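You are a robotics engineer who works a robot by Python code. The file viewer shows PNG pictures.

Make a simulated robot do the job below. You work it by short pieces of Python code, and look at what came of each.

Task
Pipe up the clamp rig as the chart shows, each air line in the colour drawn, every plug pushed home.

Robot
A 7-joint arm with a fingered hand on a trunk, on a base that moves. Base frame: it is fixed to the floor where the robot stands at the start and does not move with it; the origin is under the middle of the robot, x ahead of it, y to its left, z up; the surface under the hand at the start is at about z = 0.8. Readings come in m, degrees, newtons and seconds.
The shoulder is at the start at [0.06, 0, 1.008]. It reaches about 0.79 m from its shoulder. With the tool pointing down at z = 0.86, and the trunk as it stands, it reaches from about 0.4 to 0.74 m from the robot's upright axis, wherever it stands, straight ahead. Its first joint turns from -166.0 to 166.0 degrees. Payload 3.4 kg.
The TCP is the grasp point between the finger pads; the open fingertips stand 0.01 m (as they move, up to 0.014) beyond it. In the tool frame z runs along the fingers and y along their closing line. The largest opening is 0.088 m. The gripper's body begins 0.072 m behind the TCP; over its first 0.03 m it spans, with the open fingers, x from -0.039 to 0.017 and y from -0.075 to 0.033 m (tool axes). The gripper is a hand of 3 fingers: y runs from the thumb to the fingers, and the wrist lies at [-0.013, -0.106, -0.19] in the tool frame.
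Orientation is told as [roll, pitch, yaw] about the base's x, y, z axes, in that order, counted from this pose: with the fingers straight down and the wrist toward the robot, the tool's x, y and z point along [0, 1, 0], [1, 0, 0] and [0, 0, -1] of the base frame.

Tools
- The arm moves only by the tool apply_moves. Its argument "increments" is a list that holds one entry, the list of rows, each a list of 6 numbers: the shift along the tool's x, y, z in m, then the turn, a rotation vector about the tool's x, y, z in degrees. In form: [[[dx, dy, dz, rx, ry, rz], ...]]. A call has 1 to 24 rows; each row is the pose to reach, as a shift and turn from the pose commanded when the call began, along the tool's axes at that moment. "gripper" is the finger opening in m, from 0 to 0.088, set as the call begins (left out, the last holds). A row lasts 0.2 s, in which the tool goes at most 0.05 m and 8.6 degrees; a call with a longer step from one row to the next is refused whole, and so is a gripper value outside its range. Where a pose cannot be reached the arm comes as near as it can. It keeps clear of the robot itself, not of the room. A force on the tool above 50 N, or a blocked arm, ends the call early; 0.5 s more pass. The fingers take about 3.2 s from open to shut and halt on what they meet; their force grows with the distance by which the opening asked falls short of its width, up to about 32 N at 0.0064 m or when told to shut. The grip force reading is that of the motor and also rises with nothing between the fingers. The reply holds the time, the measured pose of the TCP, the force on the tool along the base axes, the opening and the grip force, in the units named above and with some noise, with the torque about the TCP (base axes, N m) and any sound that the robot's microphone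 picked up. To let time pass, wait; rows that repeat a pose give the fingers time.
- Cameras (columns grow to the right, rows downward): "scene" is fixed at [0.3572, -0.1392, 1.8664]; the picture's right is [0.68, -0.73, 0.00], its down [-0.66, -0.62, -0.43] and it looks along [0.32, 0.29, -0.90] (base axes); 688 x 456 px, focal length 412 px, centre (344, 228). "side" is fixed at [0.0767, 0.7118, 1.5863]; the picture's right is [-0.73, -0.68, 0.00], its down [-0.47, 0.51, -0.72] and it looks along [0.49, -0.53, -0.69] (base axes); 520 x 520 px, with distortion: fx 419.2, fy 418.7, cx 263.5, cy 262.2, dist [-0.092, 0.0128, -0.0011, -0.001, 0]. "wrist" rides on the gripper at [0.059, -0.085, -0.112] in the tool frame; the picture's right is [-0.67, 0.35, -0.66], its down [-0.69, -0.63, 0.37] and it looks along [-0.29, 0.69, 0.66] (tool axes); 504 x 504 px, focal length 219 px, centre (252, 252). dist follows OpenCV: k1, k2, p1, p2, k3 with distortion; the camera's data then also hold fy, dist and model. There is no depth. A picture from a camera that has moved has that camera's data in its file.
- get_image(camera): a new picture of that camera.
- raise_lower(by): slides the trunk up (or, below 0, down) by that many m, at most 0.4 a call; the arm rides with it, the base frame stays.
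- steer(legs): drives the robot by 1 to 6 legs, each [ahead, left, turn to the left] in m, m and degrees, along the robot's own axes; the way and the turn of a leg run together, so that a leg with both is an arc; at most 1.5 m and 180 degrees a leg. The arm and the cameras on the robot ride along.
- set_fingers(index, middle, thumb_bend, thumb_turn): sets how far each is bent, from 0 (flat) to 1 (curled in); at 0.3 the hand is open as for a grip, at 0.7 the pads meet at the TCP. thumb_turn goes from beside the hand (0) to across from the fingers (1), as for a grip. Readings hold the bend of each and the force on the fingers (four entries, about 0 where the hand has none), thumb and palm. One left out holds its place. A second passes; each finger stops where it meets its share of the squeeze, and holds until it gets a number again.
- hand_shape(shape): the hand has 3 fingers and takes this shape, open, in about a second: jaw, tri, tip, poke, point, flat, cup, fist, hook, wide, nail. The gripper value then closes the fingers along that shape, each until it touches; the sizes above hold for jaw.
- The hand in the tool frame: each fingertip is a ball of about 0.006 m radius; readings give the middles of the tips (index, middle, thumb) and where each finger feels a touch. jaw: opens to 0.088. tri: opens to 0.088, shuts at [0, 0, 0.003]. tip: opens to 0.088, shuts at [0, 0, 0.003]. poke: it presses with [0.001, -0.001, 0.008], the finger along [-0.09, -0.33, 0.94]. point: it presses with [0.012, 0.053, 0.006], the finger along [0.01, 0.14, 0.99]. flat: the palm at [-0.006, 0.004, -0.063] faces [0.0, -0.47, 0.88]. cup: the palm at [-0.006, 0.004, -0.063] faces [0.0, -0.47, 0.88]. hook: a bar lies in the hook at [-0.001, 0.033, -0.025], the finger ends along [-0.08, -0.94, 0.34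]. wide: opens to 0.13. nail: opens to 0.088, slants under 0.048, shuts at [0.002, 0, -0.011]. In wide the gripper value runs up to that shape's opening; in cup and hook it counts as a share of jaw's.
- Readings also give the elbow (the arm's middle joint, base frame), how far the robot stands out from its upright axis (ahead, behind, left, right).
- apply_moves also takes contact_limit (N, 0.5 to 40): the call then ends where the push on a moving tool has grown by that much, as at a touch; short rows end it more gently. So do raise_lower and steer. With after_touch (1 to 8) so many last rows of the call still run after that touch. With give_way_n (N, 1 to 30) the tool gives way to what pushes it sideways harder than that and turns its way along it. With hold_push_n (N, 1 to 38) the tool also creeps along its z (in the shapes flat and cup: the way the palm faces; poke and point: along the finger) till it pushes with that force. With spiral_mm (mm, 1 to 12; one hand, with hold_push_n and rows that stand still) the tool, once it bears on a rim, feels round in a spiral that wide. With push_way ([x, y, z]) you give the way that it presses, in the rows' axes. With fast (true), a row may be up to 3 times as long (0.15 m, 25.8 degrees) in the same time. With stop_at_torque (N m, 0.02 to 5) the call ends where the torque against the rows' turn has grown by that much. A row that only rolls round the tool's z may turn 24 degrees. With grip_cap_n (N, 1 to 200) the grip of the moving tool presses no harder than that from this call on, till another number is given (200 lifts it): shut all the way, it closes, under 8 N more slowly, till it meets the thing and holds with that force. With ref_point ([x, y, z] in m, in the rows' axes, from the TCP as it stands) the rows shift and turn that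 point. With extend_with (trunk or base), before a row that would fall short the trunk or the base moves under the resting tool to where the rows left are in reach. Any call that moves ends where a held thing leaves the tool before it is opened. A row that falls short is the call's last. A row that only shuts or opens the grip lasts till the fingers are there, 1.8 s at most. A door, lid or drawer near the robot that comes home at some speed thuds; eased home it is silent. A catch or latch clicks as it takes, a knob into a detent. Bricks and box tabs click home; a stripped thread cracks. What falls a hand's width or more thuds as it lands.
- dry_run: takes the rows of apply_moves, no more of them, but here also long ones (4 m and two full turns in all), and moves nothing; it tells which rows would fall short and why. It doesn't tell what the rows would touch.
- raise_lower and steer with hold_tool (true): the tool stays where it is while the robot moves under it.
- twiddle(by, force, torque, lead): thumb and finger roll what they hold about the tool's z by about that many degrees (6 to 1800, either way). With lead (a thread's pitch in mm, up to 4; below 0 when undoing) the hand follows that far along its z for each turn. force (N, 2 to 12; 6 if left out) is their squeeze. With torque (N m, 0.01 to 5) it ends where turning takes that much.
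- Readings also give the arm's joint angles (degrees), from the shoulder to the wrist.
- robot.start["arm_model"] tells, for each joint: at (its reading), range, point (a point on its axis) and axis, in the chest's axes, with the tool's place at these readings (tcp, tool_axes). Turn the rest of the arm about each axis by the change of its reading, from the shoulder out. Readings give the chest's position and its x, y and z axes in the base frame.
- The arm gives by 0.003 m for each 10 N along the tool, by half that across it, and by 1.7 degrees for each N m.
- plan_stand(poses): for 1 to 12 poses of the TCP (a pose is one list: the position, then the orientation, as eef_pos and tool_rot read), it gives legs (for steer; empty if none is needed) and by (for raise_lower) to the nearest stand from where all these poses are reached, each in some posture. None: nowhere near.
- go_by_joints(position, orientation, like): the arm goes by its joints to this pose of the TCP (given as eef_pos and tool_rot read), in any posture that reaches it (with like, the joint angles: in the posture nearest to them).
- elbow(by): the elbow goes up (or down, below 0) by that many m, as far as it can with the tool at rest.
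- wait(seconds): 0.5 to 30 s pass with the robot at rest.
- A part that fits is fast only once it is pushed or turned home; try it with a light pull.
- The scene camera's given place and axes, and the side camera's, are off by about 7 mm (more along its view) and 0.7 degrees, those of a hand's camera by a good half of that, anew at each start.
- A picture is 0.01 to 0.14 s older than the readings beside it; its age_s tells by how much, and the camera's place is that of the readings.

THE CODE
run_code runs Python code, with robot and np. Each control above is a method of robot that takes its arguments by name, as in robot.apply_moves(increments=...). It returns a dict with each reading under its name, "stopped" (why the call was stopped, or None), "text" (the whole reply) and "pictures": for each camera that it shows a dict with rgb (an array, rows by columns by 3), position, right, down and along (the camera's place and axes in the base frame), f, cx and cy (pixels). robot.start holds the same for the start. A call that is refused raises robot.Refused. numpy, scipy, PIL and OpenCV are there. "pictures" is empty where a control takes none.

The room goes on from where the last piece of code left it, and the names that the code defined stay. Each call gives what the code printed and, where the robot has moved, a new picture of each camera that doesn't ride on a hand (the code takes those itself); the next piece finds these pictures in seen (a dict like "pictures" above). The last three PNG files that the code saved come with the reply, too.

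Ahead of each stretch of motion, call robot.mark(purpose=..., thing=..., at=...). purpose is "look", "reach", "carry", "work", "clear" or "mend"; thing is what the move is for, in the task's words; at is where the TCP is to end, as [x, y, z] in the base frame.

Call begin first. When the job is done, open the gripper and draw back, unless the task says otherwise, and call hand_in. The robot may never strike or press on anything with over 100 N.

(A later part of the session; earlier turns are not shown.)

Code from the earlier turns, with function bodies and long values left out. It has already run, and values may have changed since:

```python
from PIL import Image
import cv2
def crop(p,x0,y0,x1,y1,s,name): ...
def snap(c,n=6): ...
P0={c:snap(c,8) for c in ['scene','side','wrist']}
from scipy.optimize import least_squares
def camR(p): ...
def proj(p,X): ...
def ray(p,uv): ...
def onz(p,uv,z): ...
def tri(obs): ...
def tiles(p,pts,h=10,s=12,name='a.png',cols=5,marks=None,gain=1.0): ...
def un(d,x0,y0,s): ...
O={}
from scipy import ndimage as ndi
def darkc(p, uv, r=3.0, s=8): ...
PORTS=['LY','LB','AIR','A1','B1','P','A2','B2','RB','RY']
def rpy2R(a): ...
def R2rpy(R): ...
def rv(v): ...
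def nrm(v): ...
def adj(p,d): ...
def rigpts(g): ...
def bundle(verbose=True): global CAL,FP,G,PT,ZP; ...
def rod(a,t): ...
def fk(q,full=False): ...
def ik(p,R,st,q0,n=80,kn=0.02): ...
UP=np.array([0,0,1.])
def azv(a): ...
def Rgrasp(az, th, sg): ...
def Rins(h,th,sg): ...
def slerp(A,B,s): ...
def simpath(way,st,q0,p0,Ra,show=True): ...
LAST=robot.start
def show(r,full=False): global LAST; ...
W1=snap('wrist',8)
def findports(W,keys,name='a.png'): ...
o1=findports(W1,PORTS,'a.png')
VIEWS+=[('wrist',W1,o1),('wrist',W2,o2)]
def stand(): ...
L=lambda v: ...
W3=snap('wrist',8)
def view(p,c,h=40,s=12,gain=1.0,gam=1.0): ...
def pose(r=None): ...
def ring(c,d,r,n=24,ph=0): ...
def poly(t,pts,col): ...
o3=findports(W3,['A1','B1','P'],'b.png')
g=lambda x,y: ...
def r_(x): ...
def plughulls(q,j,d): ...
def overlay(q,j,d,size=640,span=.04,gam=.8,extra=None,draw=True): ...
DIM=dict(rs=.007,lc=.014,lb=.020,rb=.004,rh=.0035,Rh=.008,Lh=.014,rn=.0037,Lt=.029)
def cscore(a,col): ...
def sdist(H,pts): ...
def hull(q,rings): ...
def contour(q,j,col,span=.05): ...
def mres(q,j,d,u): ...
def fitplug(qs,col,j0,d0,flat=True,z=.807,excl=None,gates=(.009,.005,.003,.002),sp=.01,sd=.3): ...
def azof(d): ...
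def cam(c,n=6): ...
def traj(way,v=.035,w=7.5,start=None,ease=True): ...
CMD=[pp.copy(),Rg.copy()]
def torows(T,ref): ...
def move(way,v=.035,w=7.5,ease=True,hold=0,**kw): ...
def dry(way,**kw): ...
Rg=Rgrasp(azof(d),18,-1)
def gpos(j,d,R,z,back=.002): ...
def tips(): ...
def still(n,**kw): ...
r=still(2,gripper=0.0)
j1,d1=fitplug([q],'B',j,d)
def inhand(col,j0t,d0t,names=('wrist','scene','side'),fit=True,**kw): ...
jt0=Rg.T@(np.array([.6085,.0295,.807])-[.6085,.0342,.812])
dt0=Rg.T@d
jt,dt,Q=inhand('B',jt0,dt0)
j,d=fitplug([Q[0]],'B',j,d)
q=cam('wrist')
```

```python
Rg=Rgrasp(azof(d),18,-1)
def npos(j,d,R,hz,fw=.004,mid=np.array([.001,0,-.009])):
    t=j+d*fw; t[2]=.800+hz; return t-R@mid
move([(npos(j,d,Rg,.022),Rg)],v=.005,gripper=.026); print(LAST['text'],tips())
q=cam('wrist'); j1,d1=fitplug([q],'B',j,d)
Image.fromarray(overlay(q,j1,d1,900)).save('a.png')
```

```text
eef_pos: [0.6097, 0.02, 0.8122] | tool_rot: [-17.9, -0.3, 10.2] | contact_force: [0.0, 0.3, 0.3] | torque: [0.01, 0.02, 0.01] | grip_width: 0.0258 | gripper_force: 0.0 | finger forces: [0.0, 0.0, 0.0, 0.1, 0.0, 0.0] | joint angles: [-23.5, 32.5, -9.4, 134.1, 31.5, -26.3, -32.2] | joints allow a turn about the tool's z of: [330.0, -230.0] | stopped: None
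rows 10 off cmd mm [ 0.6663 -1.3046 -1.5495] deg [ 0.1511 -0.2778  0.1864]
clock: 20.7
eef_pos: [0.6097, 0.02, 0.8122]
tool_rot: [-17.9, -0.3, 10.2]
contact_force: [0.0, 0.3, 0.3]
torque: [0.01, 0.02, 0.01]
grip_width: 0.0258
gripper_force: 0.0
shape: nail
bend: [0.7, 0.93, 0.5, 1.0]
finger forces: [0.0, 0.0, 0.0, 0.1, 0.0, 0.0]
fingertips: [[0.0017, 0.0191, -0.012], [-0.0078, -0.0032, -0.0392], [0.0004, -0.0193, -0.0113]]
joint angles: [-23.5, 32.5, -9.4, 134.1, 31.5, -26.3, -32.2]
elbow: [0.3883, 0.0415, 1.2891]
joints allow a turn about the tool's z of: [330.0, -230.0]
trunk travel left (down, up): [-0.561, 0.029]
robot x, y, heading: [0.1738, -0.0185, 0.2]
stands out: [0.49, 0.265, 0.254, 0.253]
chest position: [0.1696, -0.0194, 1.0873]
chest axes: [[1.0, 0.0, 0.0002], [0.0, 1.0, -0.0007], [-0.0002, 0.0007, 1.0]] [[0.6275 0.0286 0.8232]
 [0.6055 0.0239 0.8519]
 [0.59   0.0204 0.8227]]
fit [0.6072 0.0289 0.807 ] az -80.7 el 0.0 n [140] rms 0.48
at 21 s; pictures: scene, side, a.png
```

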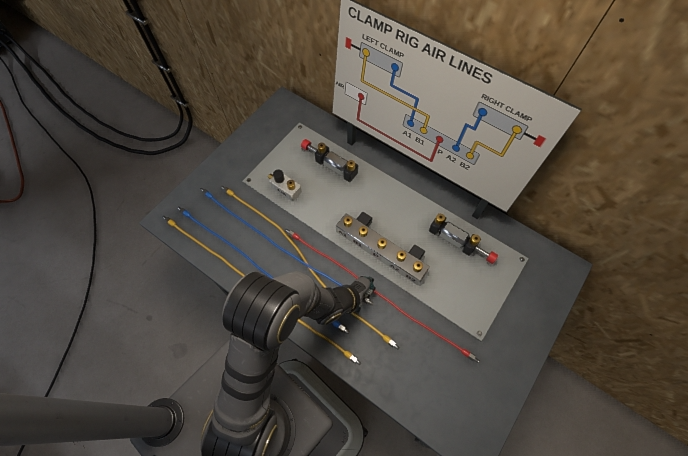

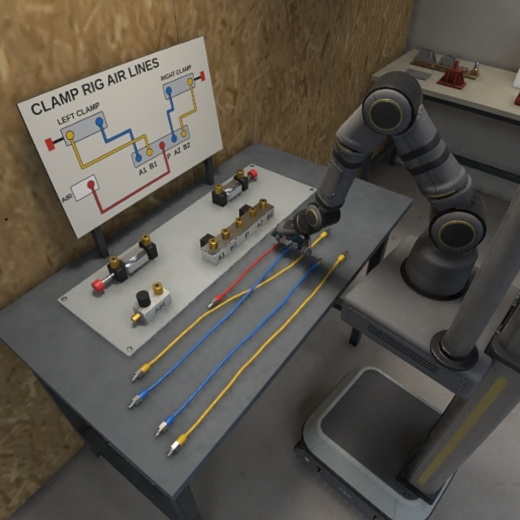

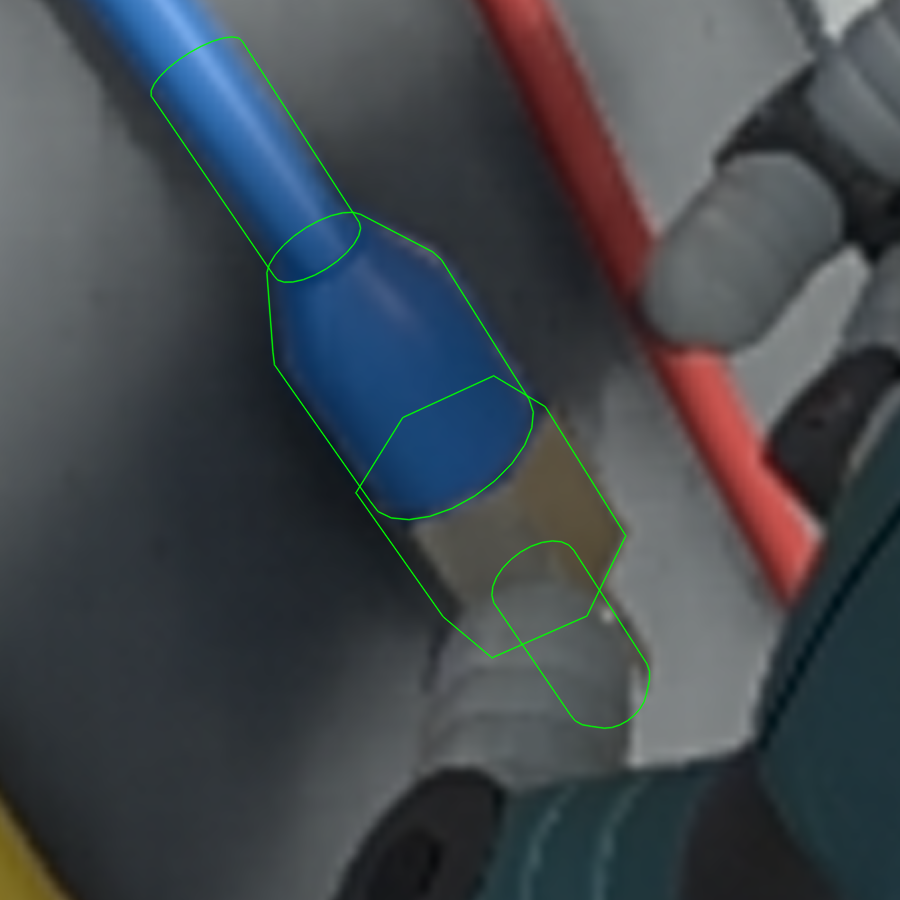

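```python
MID=np.array([.001,0,-.0116])
j,d=(j+j1)/2,nrm(d+d1)
move([(npos(j,d,Rg,.003,mid=MID),Rg)],v=.003,contact_limit=3); print(tips())
r=still(4,gripper=0.0,grip_cap_n=5,hold_push_n=3,push_way=L(Rg.T@-UP)); print(r['text'],tips())
q=cam('wrist'); j1,d1=fitplug([q],'B',j,d)
Image.fromarray(overlay(q,j1,d1,900)).save('a.png')
```

```text
eef_pos: [0.6095, 0.0206, 0.796] | tool_rot: [-17.8, -0.3, 10.3] | contact_force: [-0.4, -0.2, 1.4] | torque: [0.04, -0.01, -0.03] | grip_width: 0.0265 | gripper_force: 0.1 | finger forces: [1.7, 0.0, 0.1, 0.1, 0.0, 0.1] | touch: [[0.0055, 0.0163, -0.005], -, -] | joint angles: [-22.1, 36.2, -8.1, 132.8, 29.4, -28.7, -29.9] | joints allow a turn about the tool's z of: [330.0, -230.0] | stopped in row 9: the force on the tool changed by as much as was asked; the commanded pose now lies on the row's line, as far along as the tool got | stopped: stopped in row 9: the force on the tool changed by as much as was asked; the commanded pose now lies on the row's line, as far along as the tool got
rows 10 off cmd mm [0. 0. 0.] deg [0. 0. 0.]
[[0.6273 0.0292 0.807 ]
 [0.6053 0.0245 0.8357]
 [0.5884 0.0233 0.8067]]
eef_pos: [0.6095, 0.0208, 0.7958] | tool_rot: [-17.8, -0.3, 10.3] | contact_force: [-0.4, -1.1, 3.0] | mean force: [-0.02, -0.44, 1.96] | torque: [0.05, 0.05, 0.01] | grip_width: 0.0125 | gripper_force: 3.8 | finger forces: [4.9, 0.1, 0.0, 0.0, 4.3, 0.1] | touch: [[0.0043, 0.0074, -0.0092], -, [0.0026, -0.0099, -0.0089]] | joint angles: [-22.2, 36.3, -8.1, 132.8, 29.6, -28.7, -29.9] | joints allow a turn about the tool's z of: [330.0, -230.0] | stopped: None
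clock: 24.8
eef_pos: [0.6095, 0.0208, 0.7958]
tool_rot: [-17.8, -0.3, 10.3]
contact_force: [-0.4, -1.1, 3.0]
mean force: [-0.02, -0.44, 1.96]
torque: [0.05, 0.05, 0.01]
grip_width: 0.0125
gripper_force: 3.8
shape: nail
bend: [0.74, 0.97, 0.5, 1.0]
finger forces: [4.9, 0.1, 0.0, 0.0, 4.3, 0.1]
fingertips: [[0.0023, 0.0095, -0.0106], [-0.0067, -0.0025, -0.045], [0.0018, -0.0146, -0.0125]]
touch: [[0.0043, 0.0074, -0.0092], -, [0.0026, -0.0099, -0.0089]]
joint angles: [-22.2, 36.3, -8.1, 132.8, 29.6, -28.7, -29.9]
elbow: [0.4, 0.043, 1.2764]
joints allow a turn about the tool's z of: [330.0, -230.0]
trunk travel left (down, up): [-0.561, 0.029]
robot x, y, heading: [0.1737, -0.0185, 0.2]
stands out: [0.484, 0.265, 0.254, 0.253]
chest position: [0.1693, -0.0195, 1.0874]
chest axes: [[1.0, 0.0, 0.0005], [0.0, 1.0, -0.0006], [-0.0005, 0.0006, 1.0]] [[0.6178 0.0278 0.8052]
 [0.6055 0.0276 0.8407]
 [0.5941 0.0236 0.8071]]
fit [0.6053 0.029  0.807 ] az -79.4 el 0.0 n [156] rms 0.59
at 25 s; pictures: scene, side, a.png
```

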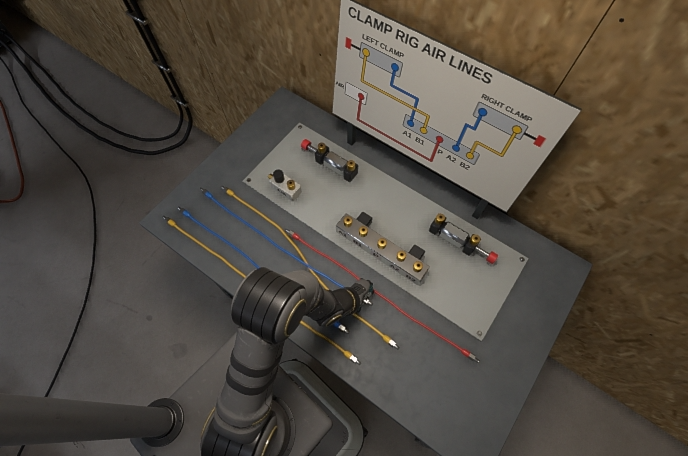

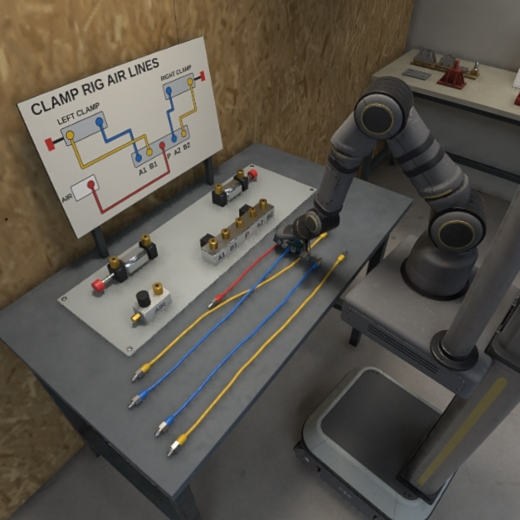

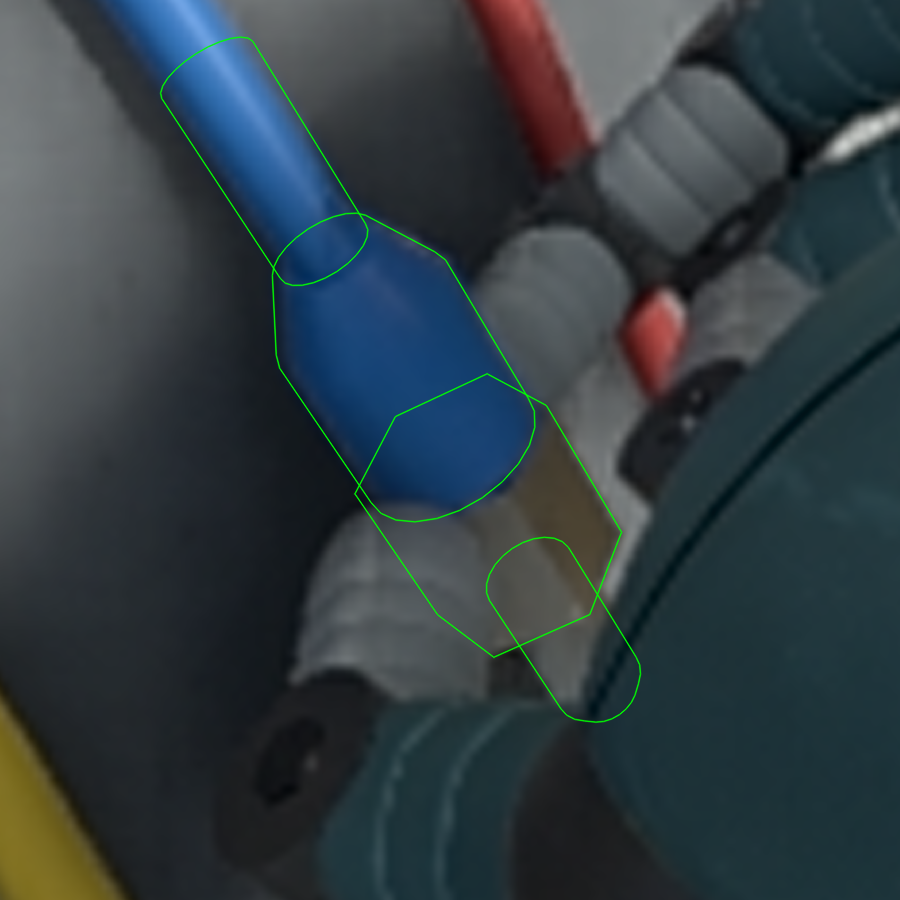

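```python
CMD[:]=pose()
robot.mark(purpose='carry',thing='blue air line plug to the right clamp',at=L(PT['RB']+[0,0,.01]))
p,R=pose(); jt0=R.T@(j1-p); dt0=R.T@d1; print(jt0,dt0)
move([(CMD[0]+[0,0,.03],Rg)],v=.008,grip_cap_n=16,gripper=0.0); print(LAST['text'])
jt,dt,Q=inhand('B',jt0,dt0)
```

```text
[ 0.0049 -0.0026 -0.0134] [-0.9521  0.0048  0.3057]
eef_pos: [0.6094, 0.0192, 0.8255] | tool_rot: [-18.2, 0.1, 9.9] | contact_force: [0.4, -0.2, 0.2] | torque: [-0.01, 0.03, 0.0] | grip_width: 0.0093 | gripper_force: 7.3 | finger forces: [5.9, 0.1, 0.0, 0.1, 6.0, 0.0] | touch: [[0.0021, 0.0066, -0.0113], -, [0.0023, -0.0077, -0.0113]] | joint angles: [-26.1, 29.7, -11.8, 134.7, 35.1, -23.7, -35.4] | joints allow a turn about the tool's z of: [330.0, -230.0] | stopped: None
rows 6 off cmd mm [-0.1 -1.6 -0.3] deg [-0.2143  0.0639 -0.1137]
clock: 26.3
eef_pos: [0.6094, 0.0192, 0.8255]
tool_rot: [-18.2, 0.1, 9.9]
contact_force: [0.4, -0.2, 0.2]
torque: [-0.01, 0.03, 0.0]
grip_width: 0.0093
gripper_force: 7.3
shape: nail
bend: [0.74, 1.0, 0.5, 1.0]
finger forces: [5.9, 0.1, 0.0, 0.1, 6.0, 0.0]
fingertips: [[0.0031, 0.0099, -0.0101], [-0.0068, -0.0014, -0.049], [0.0023, -0.013, -0.0121]]
touch: [[0.0021, 0.0066, -0.0113], -, [0.0023, -0.0077, -0.0113]]
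joint angles: [-26.1, 29.7, -11.8, 134.7, 35.1, -23.7, -35.4]
elbow: [0.3744, 0.042, 1.298]
joints allow a turn about the tool's z of: [330.0, -230.0]
trunk travel left (down, up): [-0.561, 0.029]
robot x, y, heading: [0.1738, -0.0185, 0.2]
stands out: [0.483, 0.265, 0.254, 0.253]
chest position: [0.1696, -0.0194, 1.0873]
chest axes: [[1.0, 0.0, 0.0003], [0.0, 1.0, -0.0007], [-0.0003, 0.0007, 1.0]]
fit [0.6097 0.0249 0.8327] az -87.6 el 13.1 n [135] rms 0.75
in hand [ 0.003   0.0013 -0.0086] [-0.988  -0.1281  0.086 ]
at 26 s; pictures: scene, side, a.png
```

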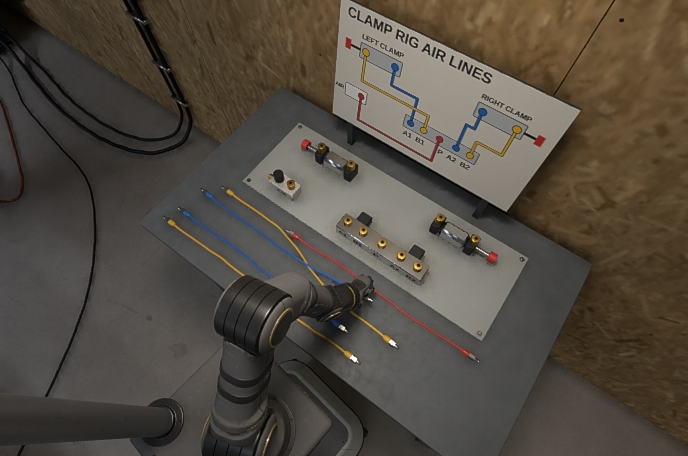

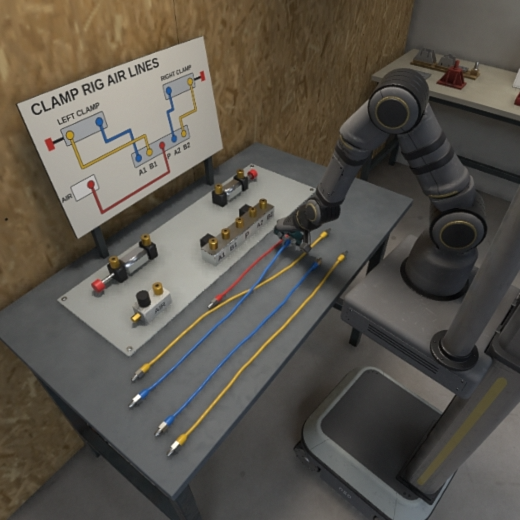

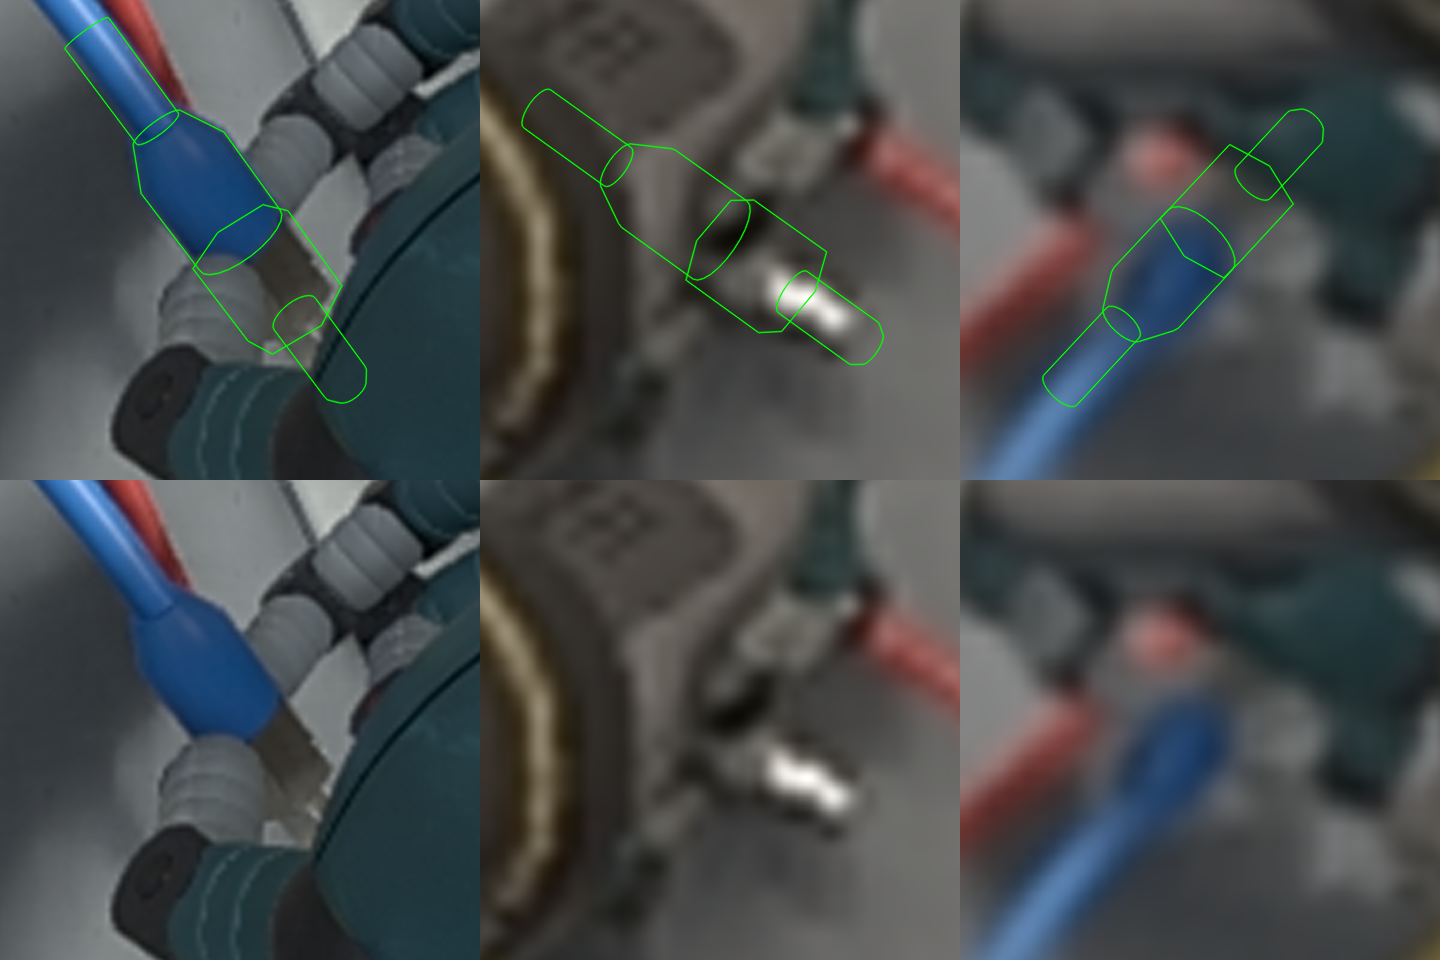

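```python
jt=np.array([.006,-.0006,-.0125]);dt=nrm([-.951,0,.309])
def ipos(port,R,jt,dt,hz): return PT[port]+UP*hz-R@(jt+dt*DIM['Lt'])
Ri=Rins(55,18,-1); p0=CMD[0].copy(); pe=ipos('RB',Ri,jt,dt,.025)
move([(p0+[.02,0,.08],slerp(Rg,Ri,.15)),((.77,.02,.985),slerp(Rg,Ri,.6)),(pe+[-.015,0,.03],slerp(Rg,Ri,.95)),(pe,Ri)],v=.03,w=6.5,grip_cap_n=25); print(LAST['text'])
_,_,Q=inhand('B',jt,dt,fit=False); crop(Q[0],0,0,504,504,2,'b.png')
```

```text
eef_pos: [0.908, 0.0189, 0.916] | tool_rot: [71.6, 0.1, -35.3] | contact_force: [-0.5, 0.2, -0.2] | torque: [0.0, 0.01, 0.01] | grip_width: 0.0073 | gripper_force: 11.4 | finger forces: [11.9, 0.1, 0.0, 0.0, 11.5, 0.0] | touch: [[0.0038, 0.0054, -0.0094], -, [0.0029, -0.0083, -0.0116]] | joint angles: [42.9, 89.8, 66.9, 72.0, -24.3, -13.0, 24.3] | joints allow a turn about the tool's z of: [80.0, -10.0] | stopped: None
rows 19 off cmd mm [ 1.3796 -2.3744 -0.5223] deg [-0.2695  0.3121 -0.2996]
clock: 30.6
eef_pos: [0.908, 0.0189, 0.916]
tool_rot: [71.6, 0.1, -35.3]
contact_force: [-0.5, 0.2, -0.2]
torque: [0.0, 0.01, 0.01]
grip_width: 0.0073
gripper_force: 11.4
shape: nail
bend: [0.74, 1.0, 0.5, 1.0]
finger forces: [11.9, 0.1, 0.0, 0.0, 11.5, 0.0]
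fingertips: [[0.0045, 0.0084, -0.0095], [-0.0066, -0.001, -0.0498], [0.0014, -0.012, -0.0117]]
touch: [[0.0038, 0.0054, -0.0094], -, [0.0029, -0.0083, -0.0116]]
joint angles: [42.9, 89.8, 66.9, 72.0, -24.3, -13.0, 24.3]
elbow: [0.4403, -0.1756, 1.0753]
joints allow a turn about the tool's z of: [80.0, -10.0]
trunk travel left (down, up): [-0.561, 0.029]
robot x, y, heading: [0.1738, -0.0185, 0.2]
stands out: [0.763, 0.265, 0.253, 0.253]
chest position: [0.1707, -0.0198, 1.0871]
chest axes: [[1.0, 0.0, -0.0001], [0.0, 1.0, -0.0002], [0.0001, 0.0002, 1.0]]
in hand [ 0.006  -0.0006 -0.0125] [-0.9511  0.      0.309 ]
at 31 s; pictures: scene, side, a.png, b.png
```

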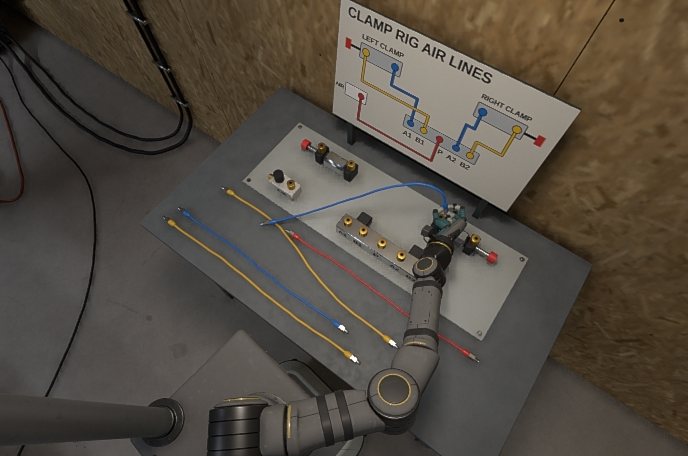

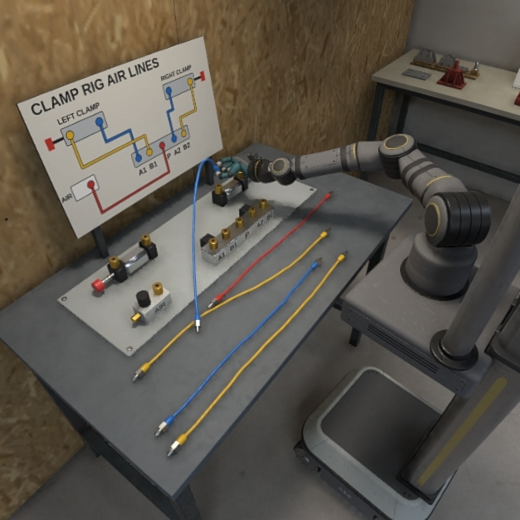

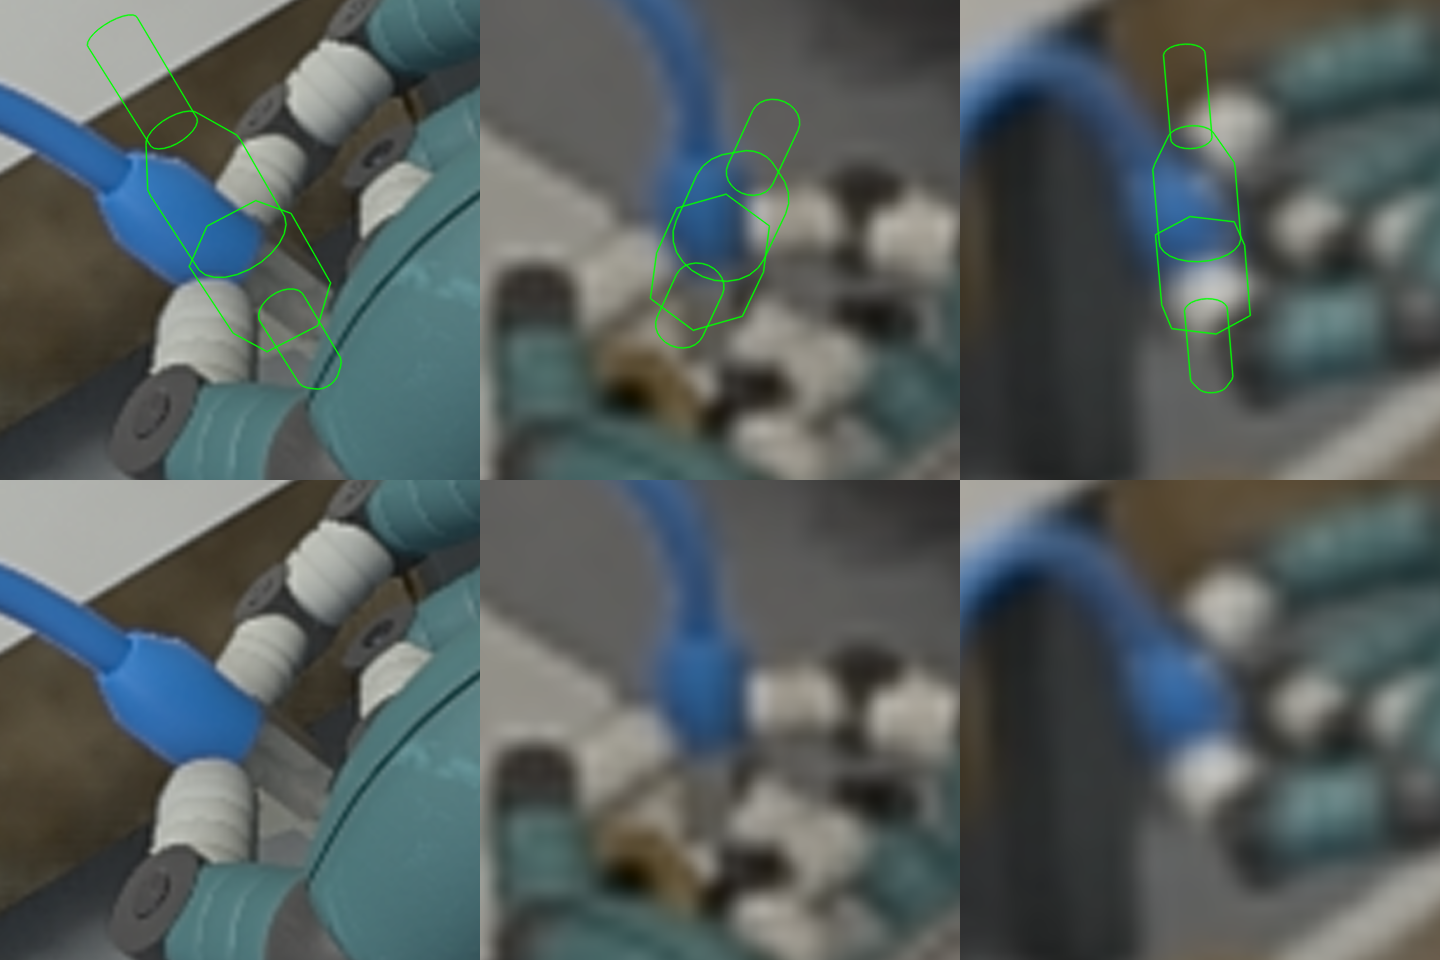

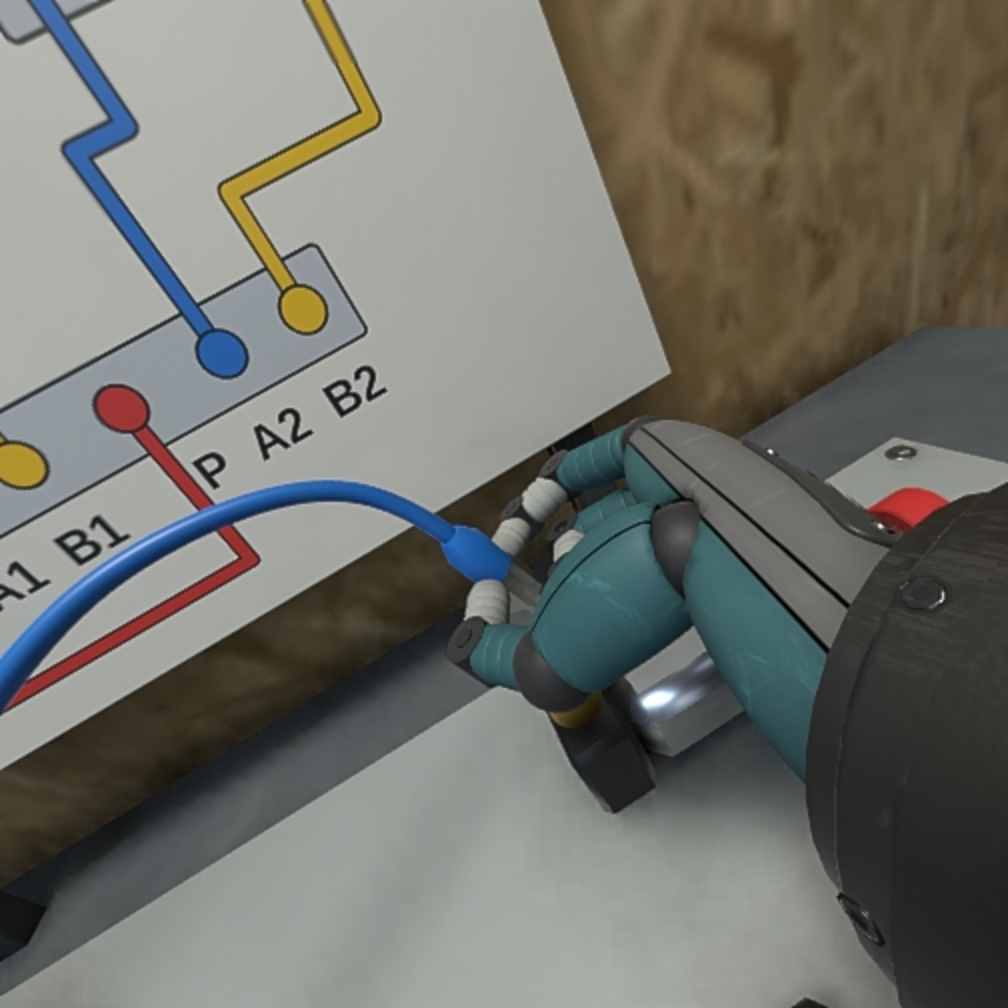

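```python
def touchmid():
    t=LAST.get('touch'); 
    if isinstance(t,str): t=eval(t.replace(' -,',' None,').replace('[-,','[None,').replace(' -]',' None]'))
    return np.array(t[0]),np.array(t[2])
def dth(th,sg,ph=0):
    t=np.radians(th); return nrm([sg*np.cos(t),np.tan(np.radians(ph)),np.sin(t)])
def fithand(Q,col,sg,th0=None,s0=None,wts=(1,1,1),name='a.png',port=None):
    p,R=pose(); a,b=touchmid(); m=(a+b)/2; ft=np.array(LAST['fingertips'])
    U=[]
    for q in Q:
        try: u=contour(q,p+R@m,col)
        except Exception: u=np.zeros((0,2))
        for f in (ft[0],ft[2]):
            X=p+R@f
            if len(u) and np.linalg.norm(X-q['position'])<np.linalg.norm(p+R@m-q['position']):
                u=u[sdist(hull(q,[ring(X,nrm(X-q['position']),.0068)]),u)>0]
        U.append(u)
    def un_(x):
        dt=dth(x[3],sg,x[4]); jt=m-dt*x[0]*1e-3+np.array([0,x[1]*1e-3,0])+np.cross(dt,[0,1,0])*x[2]*1e-3; return jt,dt
    def sel(x,gate):
        jt,dt=un_(x); j,d=p+R@jt,R@dt; V=[]
        for q,u in zip(Q,U):
            if not len(u): V.append(u); continue
            k=q['f']/((j-q['position'])@q['along']); c=proj(q,j); ax=proj(q,j-d*.029)-c
            V.append(u[(((u-c)@ax)<ax@ax)&(abs(mres(q,j,d,u))<gate*k+.4)])
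        return V
    best=None
    for th in ([th0] if th0 is not None else range(-30,71,10)):
        for s_ in ([s0] if s0 is not None else (-8,-4,0,4,8)):
            for ph in (-8,0,8):
                x=np.array([s_,0,0,th,ph,0,0,0,0.]); n=len(sel(x,.001)[0])
                if best is None or n>best[0]: best=(n,x)
    x=best[1]
    for gate in (.004,.0025,.0015,.001):
        V=sel(x,gate)
        def res(x):
            jt,dt=un_(x); j,d=p+R@jt,R@dt; off=[np.zeros(2),x[5:7],x[7:9]]
            return np.concatenate([w*mres(q,j,d,v+o) for q,v,w,o in zip(Q,V,wts,off) if len(v)]+[np.repeat(x[1:3]/2,9),x[4:5]/10,x[5:]*1.5])
        s=least_squares(res,x,loss='soft_l1',f_scale=.5); x=s.x
    jt,dt=un_(x); print('hand fit',x.round(1),'n',[len(v) for v in V],'rms %.2f'%np.sqrt(np.mean(s.fun**2)),'d',R@dt,'tip',p+R@(jt+dt*DIM['Lt']))
    ex=[ring(PT[port],UP,.004),ring(PT[port],UP,.011)] if port else None
    Image.fromarray(np.hstack([overlay(q,p+R@jt,R@dt,480,span=.05,extra=ex) for q in Q])).save(name)
    return jt,dt
jt,dt=fithand(Q,'B',-1,port='RB'); fithand(Q,'B',-1,wts=(1,0,0),name='b.png',port='RB'); print(PT['RB'])
p,R=pose(); Image.fromarray(overlay(Q[0],p+R@jt,R@dt,1000,span=.065,extra=[ring(PT['RB'],UP,.011),ring(PT['RB']-[0,0,.02],UP,.011)])).save('c.png')
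```

```text
hand fit [ 1.  -0.7 -1.1 -5.3  3.9 -0.2  0.1 -0.3  0.4] n [114, 17, 18] rms 0.56 d [-0.1772 -0.3657 -0.9137] tip [0.8967 0.0035 0.8964]
hand fit [ 0.9 -0.7 -1.1 -6.4  3.1  0.   0.   0.   0. ] n [114, 17, 11] rms 0.54 d [-0.1999 -0.3723 -0.9063] tip [0.896  0.0032 0.8966]
[0.9004 0.0134 0.8721]
at 31 s; pictures: a.png, b.png, c.png
```

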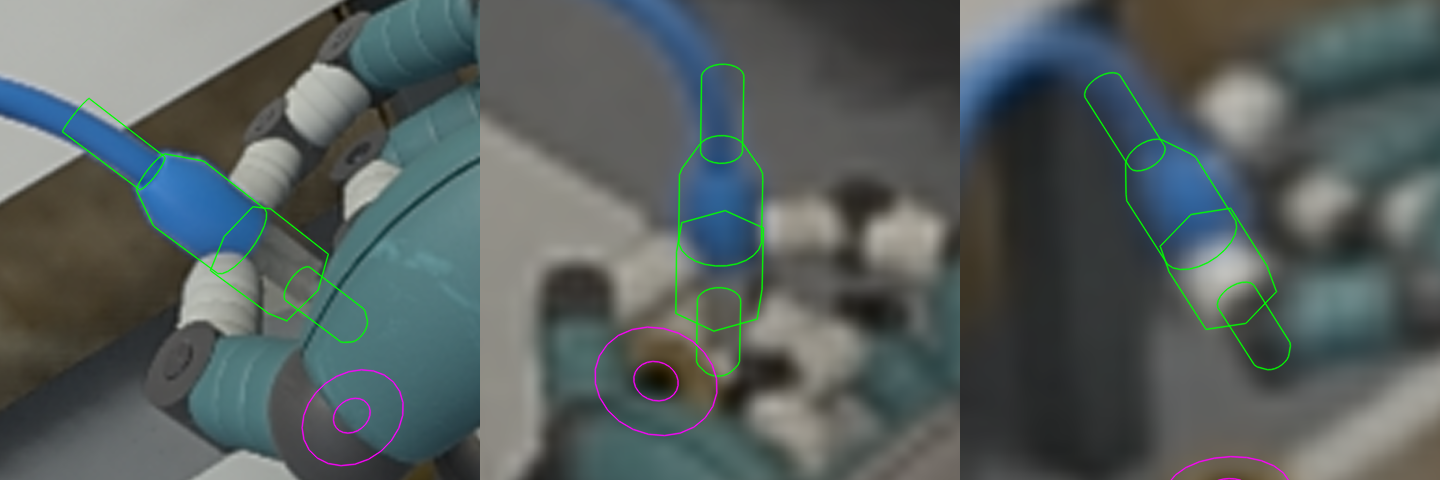

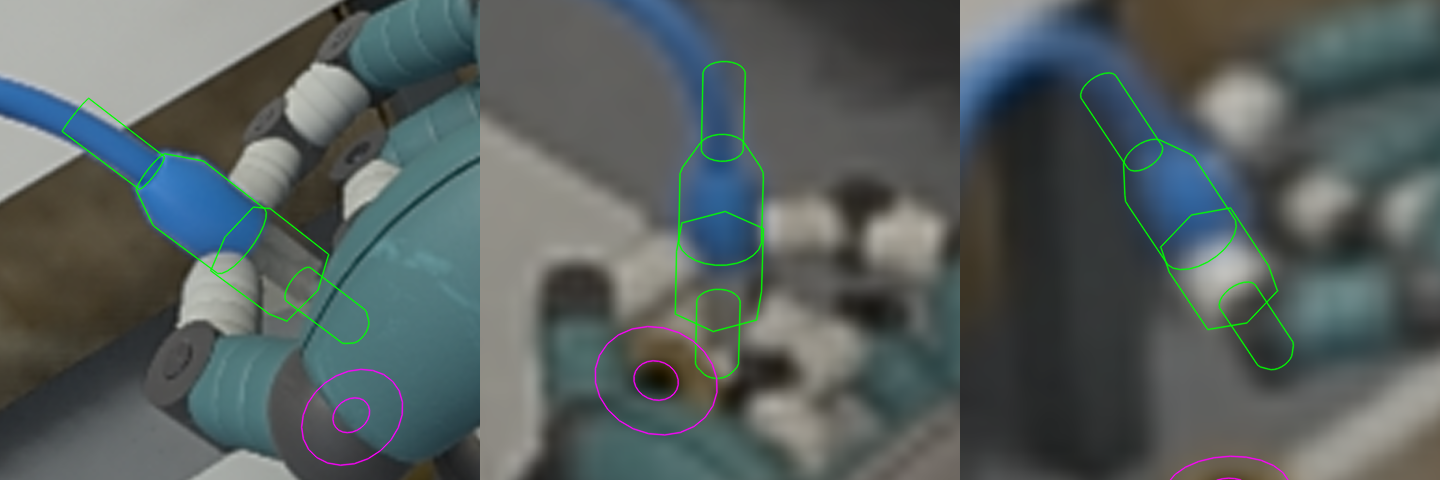

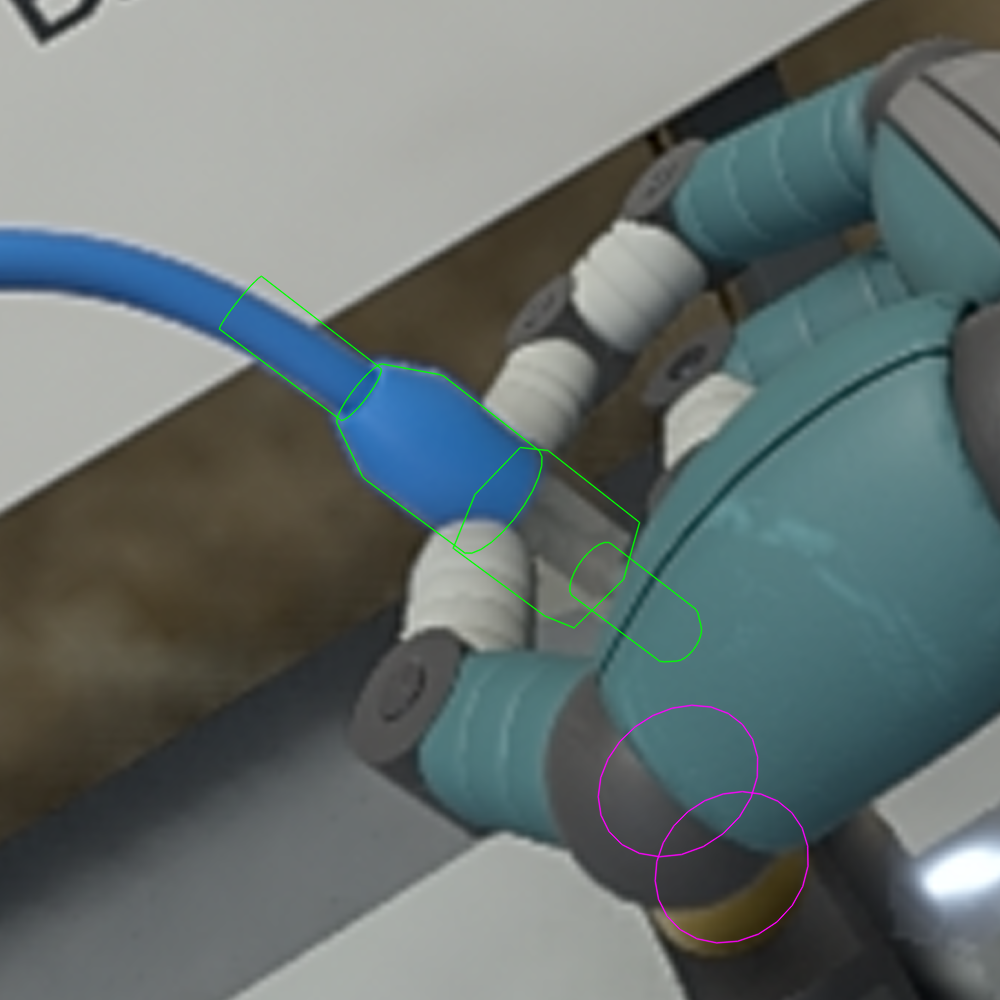

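```python
def blob(p,uv,col,h):
    t,f=view(p,uv,h,6); m=cscore(cv2.GaussianBlur(t,(0,0),2),col)>.8
    D=ndi.distance_transform_edt(m); r=D.max(); k=cv2.getStructuringElement(cv2.MORPH_ELLIPSE,(int(r*1.4)|1,)*2)
    m=cv2.morphologyEx(m.astype(np.uint8),cv2.MORPH_OPEN,k); Lb,_=ndi.label(m); m=Lb==Lb.flat[D.argmax()]
    y,x=ndi.center_of_mass(m); return (np.array([x,y])+.5)/6-h+uv
cc=dict(cA1='B',cB1='Y',cP='R',cA2='B',cB2='Y')
def addc(p,o,d,h=10):
    for k,v in d.items(): o[k]=blob(p,np.array(v)/2,cc[k],h)
addc(P0['wrist'],O['wrist'],dict(cA1=(460,96),cB1=(484,127),cP=(512,162),cA2=(538,196),cB2=(559,222)))
addc(W1,o1,dict(cA1=(357,70),cB1=(393,111),cP=(433,159),cA2=(471,202),cB2=(499,236)),12)
addc(W3,o3,dict(cA1=(815,80),cB1=(820,144),cP=(826,211),cA2=(831,272),cB2=(835,318)),13)
o4={'s3':np.array([901,453])/2}; addc(Q[0]['raw'],o4,dict(cP=(121,408),cA2=(222,354),cB2=(303,309)),20)
VIEWS.append(('wrist',Q[0]['raw'],o4)); bundle(); print({k:PT[k] for k in PORTS})
Q=[dict(adj(q['raw'],CAL[c]),raw=q['raw']) for q,c in zip(Q,('wrist','scene','side'))]
jt,dt=fithand(Q,'B',-1,port='RB')
```

```text
0 scene 35 rms 0.28 {}
1 side 34 rms 0.19 {}
2 wrist 25 rms 0.15 {}
3 wrist 18 rms 0.16 {}
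4 wrist 8 rms 0.06 {}
5 wrist 10 rms 0.22 {'BaRt': array([ 0.8, -0. ])}
6 wrist 4 rms 0.09 {}
extra [-0.1805  0.0959 -0.1658  0.159  -0.2943 -0.2817]
scene [-1.5514  2.3811 11.5472] [-0.151   0.0746  0.2757] sd [2.5435 2.8047 1.7244]
side [1.6943 1.4832 6.086 ] [ 0.0157  0.2111 -0.3393] sd [2.3174 2.1939 2.4126]
wrist [ 1.6515  0.0928 -1.3511] [-0.0869 -0.3919 -0.514 ] sd [0.4613 0.5648 1.0289]
G [ 0.7407  0.082   0.1186  0.8684  0.8726  0.8678  0.8066  0.1099  0.0599  0.1503  0.207   0.106   0.1504 -0.0869  0.0004  0.308   0.2051 -0.0401  0.4457
 -0.3251] sd [0.8467 0.4812 1.8229 0.7837] zplug 0.8077201684353426
{'LY': array([0.8529, 0.4106, 0.8726]), 'LB': array([0.8654, 0.3054, 0.8726]), 'AIR': array([0.7047, 0.3879, 0.8678]), 'A1': array([0.7277, 0.1911, 0.8684]), 'B1': array([0.7336, 0.1415, 0.8684]), 'P': array([0.7407, 0.082 , 0.8684]), 'A2': array([0.7478, 0.0225, 0.8684]), 'B2': array([ 0.7537, -0.0271,  0.8684]), 'RB': array([0.9004, 0.0135, 0.8726]), 'RY': array([ 0.9129, -0.0917,  0.8726])}
hand fit [ 0.7 -0.7 -1.1 -5.6  3.7 -0.2  0.1 -0.5  0.1] n [114, 18, 15] rms 0.55 d [-0.183  -0.3684 -0.9115] tip [0.8965 0.0032 0.8963]
at 31 s; pictures: a.png
```

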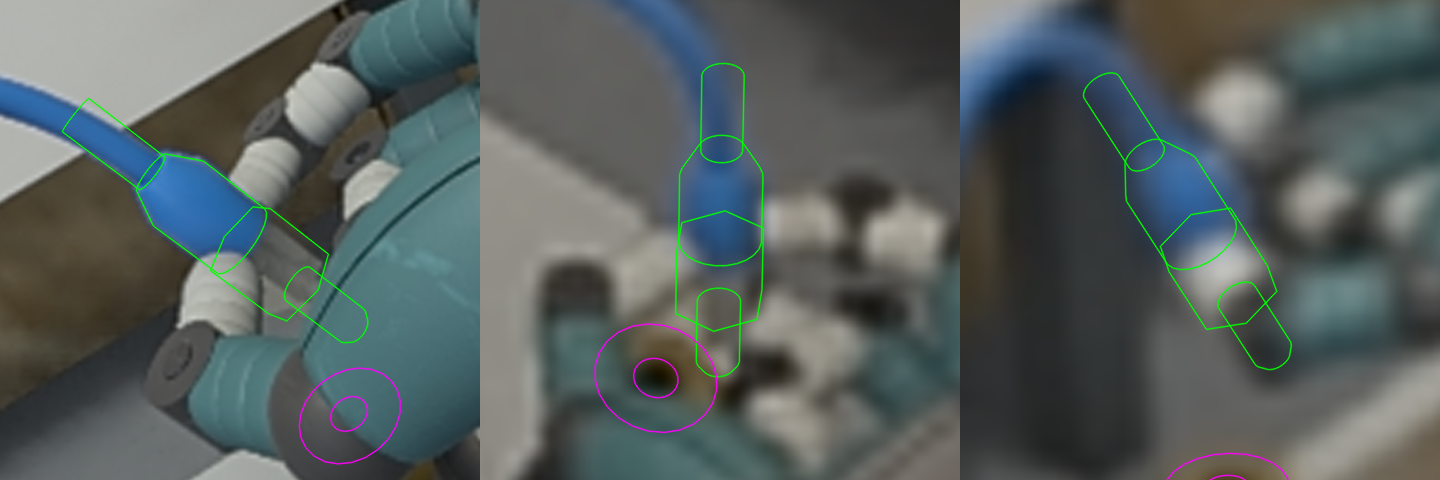

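```python
def tipnow(jt,dt): p,R=pose(); return p+R@(jt+dt*DIM['Lt'])
def look(col,sg,port=None,th0=None,**kw):
    global Q
    Q=[cam(c,5) for c in ('wrist','scene','side')]; jt,dt=fithand(Q,col,sg,port=port,th0=th0,**kw)
    if port: print('tip-port mm',(tipnow(jt,dt)-PT[port])*1000)
    return jt,dt
Ri=Rins(57,18,-1); err=pose()[0]-CMD[0]
pe=ipos('RB',Ri,jt,dt,.005)-err*.5
move([(pe,Ri)],v=.01)
jt,dt=look('B',-1,'RB')
```

```text
eef_pos: [0.9104, 0.0293, 0.8961] | tool_rot: [71.8, 0.3, -33.3] | contact_force: [-0.8, 0.7, -0.6] | torque: [-0.01, -0.02, -0.01] | grip_width: 0.0074 | gripper_force: 11.5 | finger forces: [10.8, 0.0, 0.0, 0.0, 10.6, 0.1] | touch: [[0.0041, 0.0051, -0.0101], -, [0.0033, -0.0091, -0.0106]] | joint angles: [41.8, 95.9, 70.9, 67.8, -30.4, -9.6, 23.6] | joints allow a turn about the tool's z of: [70.0, -10.0] | stopped: None
rows 5 off cmd mm [-0.0229 -1.4095 -1.6645] deg [-0.0034  0.3605 -0.2995]
hand fit [ 3.1 -0.1 -0.4 -3.7 -3.6 -0.2 -0.  -0.2  0.1] n [115, 21, 15] rms 0.52 d [-0.2608 -0.2737 -0.9258] tip [0.8973 0.0164 0.8787]
tip-port mm [-3.0386  2.9282  6.0908]
at 33 s; pictures: scene, side, a.png
```

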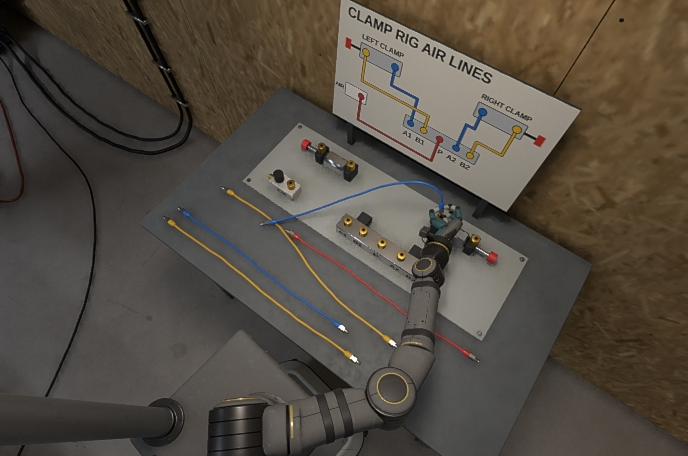

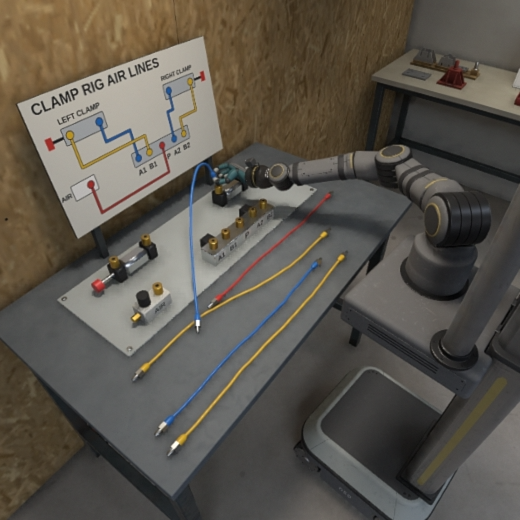

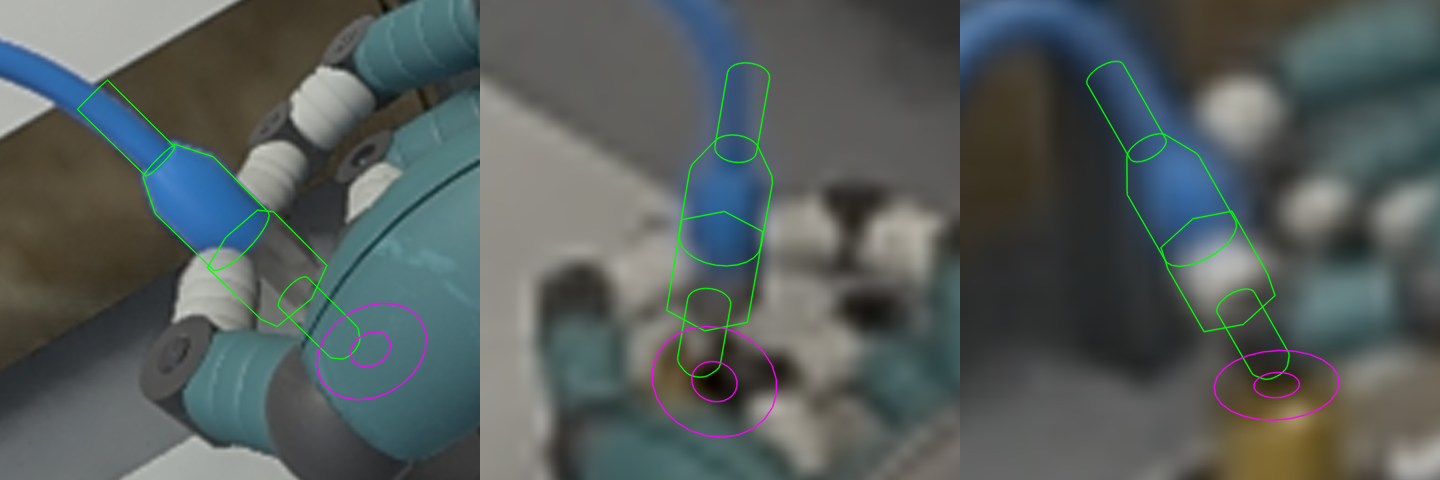

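```python
print(LAST['fingertips'],LAST['touch'])
p,R=pose()
t1,_=view(VIEWS[6][1],(245,290),40,8);t2,_=view(Q[0],(245,290),40,8)
Image.fromarray(np.vstack([np.hstack([t1,t2]),np.hstack([overlay(q,p+R@jt,R@dt,640,span=.05,draw=False,gam=.7) for q in Q[1:]])])).save('b.png')
```

```text
[[0.0052, 0.0081, -0.0098], [-0.0069, -0.0021, -0.0486], [0.0043, -0.0133, -0.0108]] [[0.0041, 0.0051, -0.0101], None, [0.0033, -0.0091, -0.0106]]
at 33 s; pictures: b.png
```

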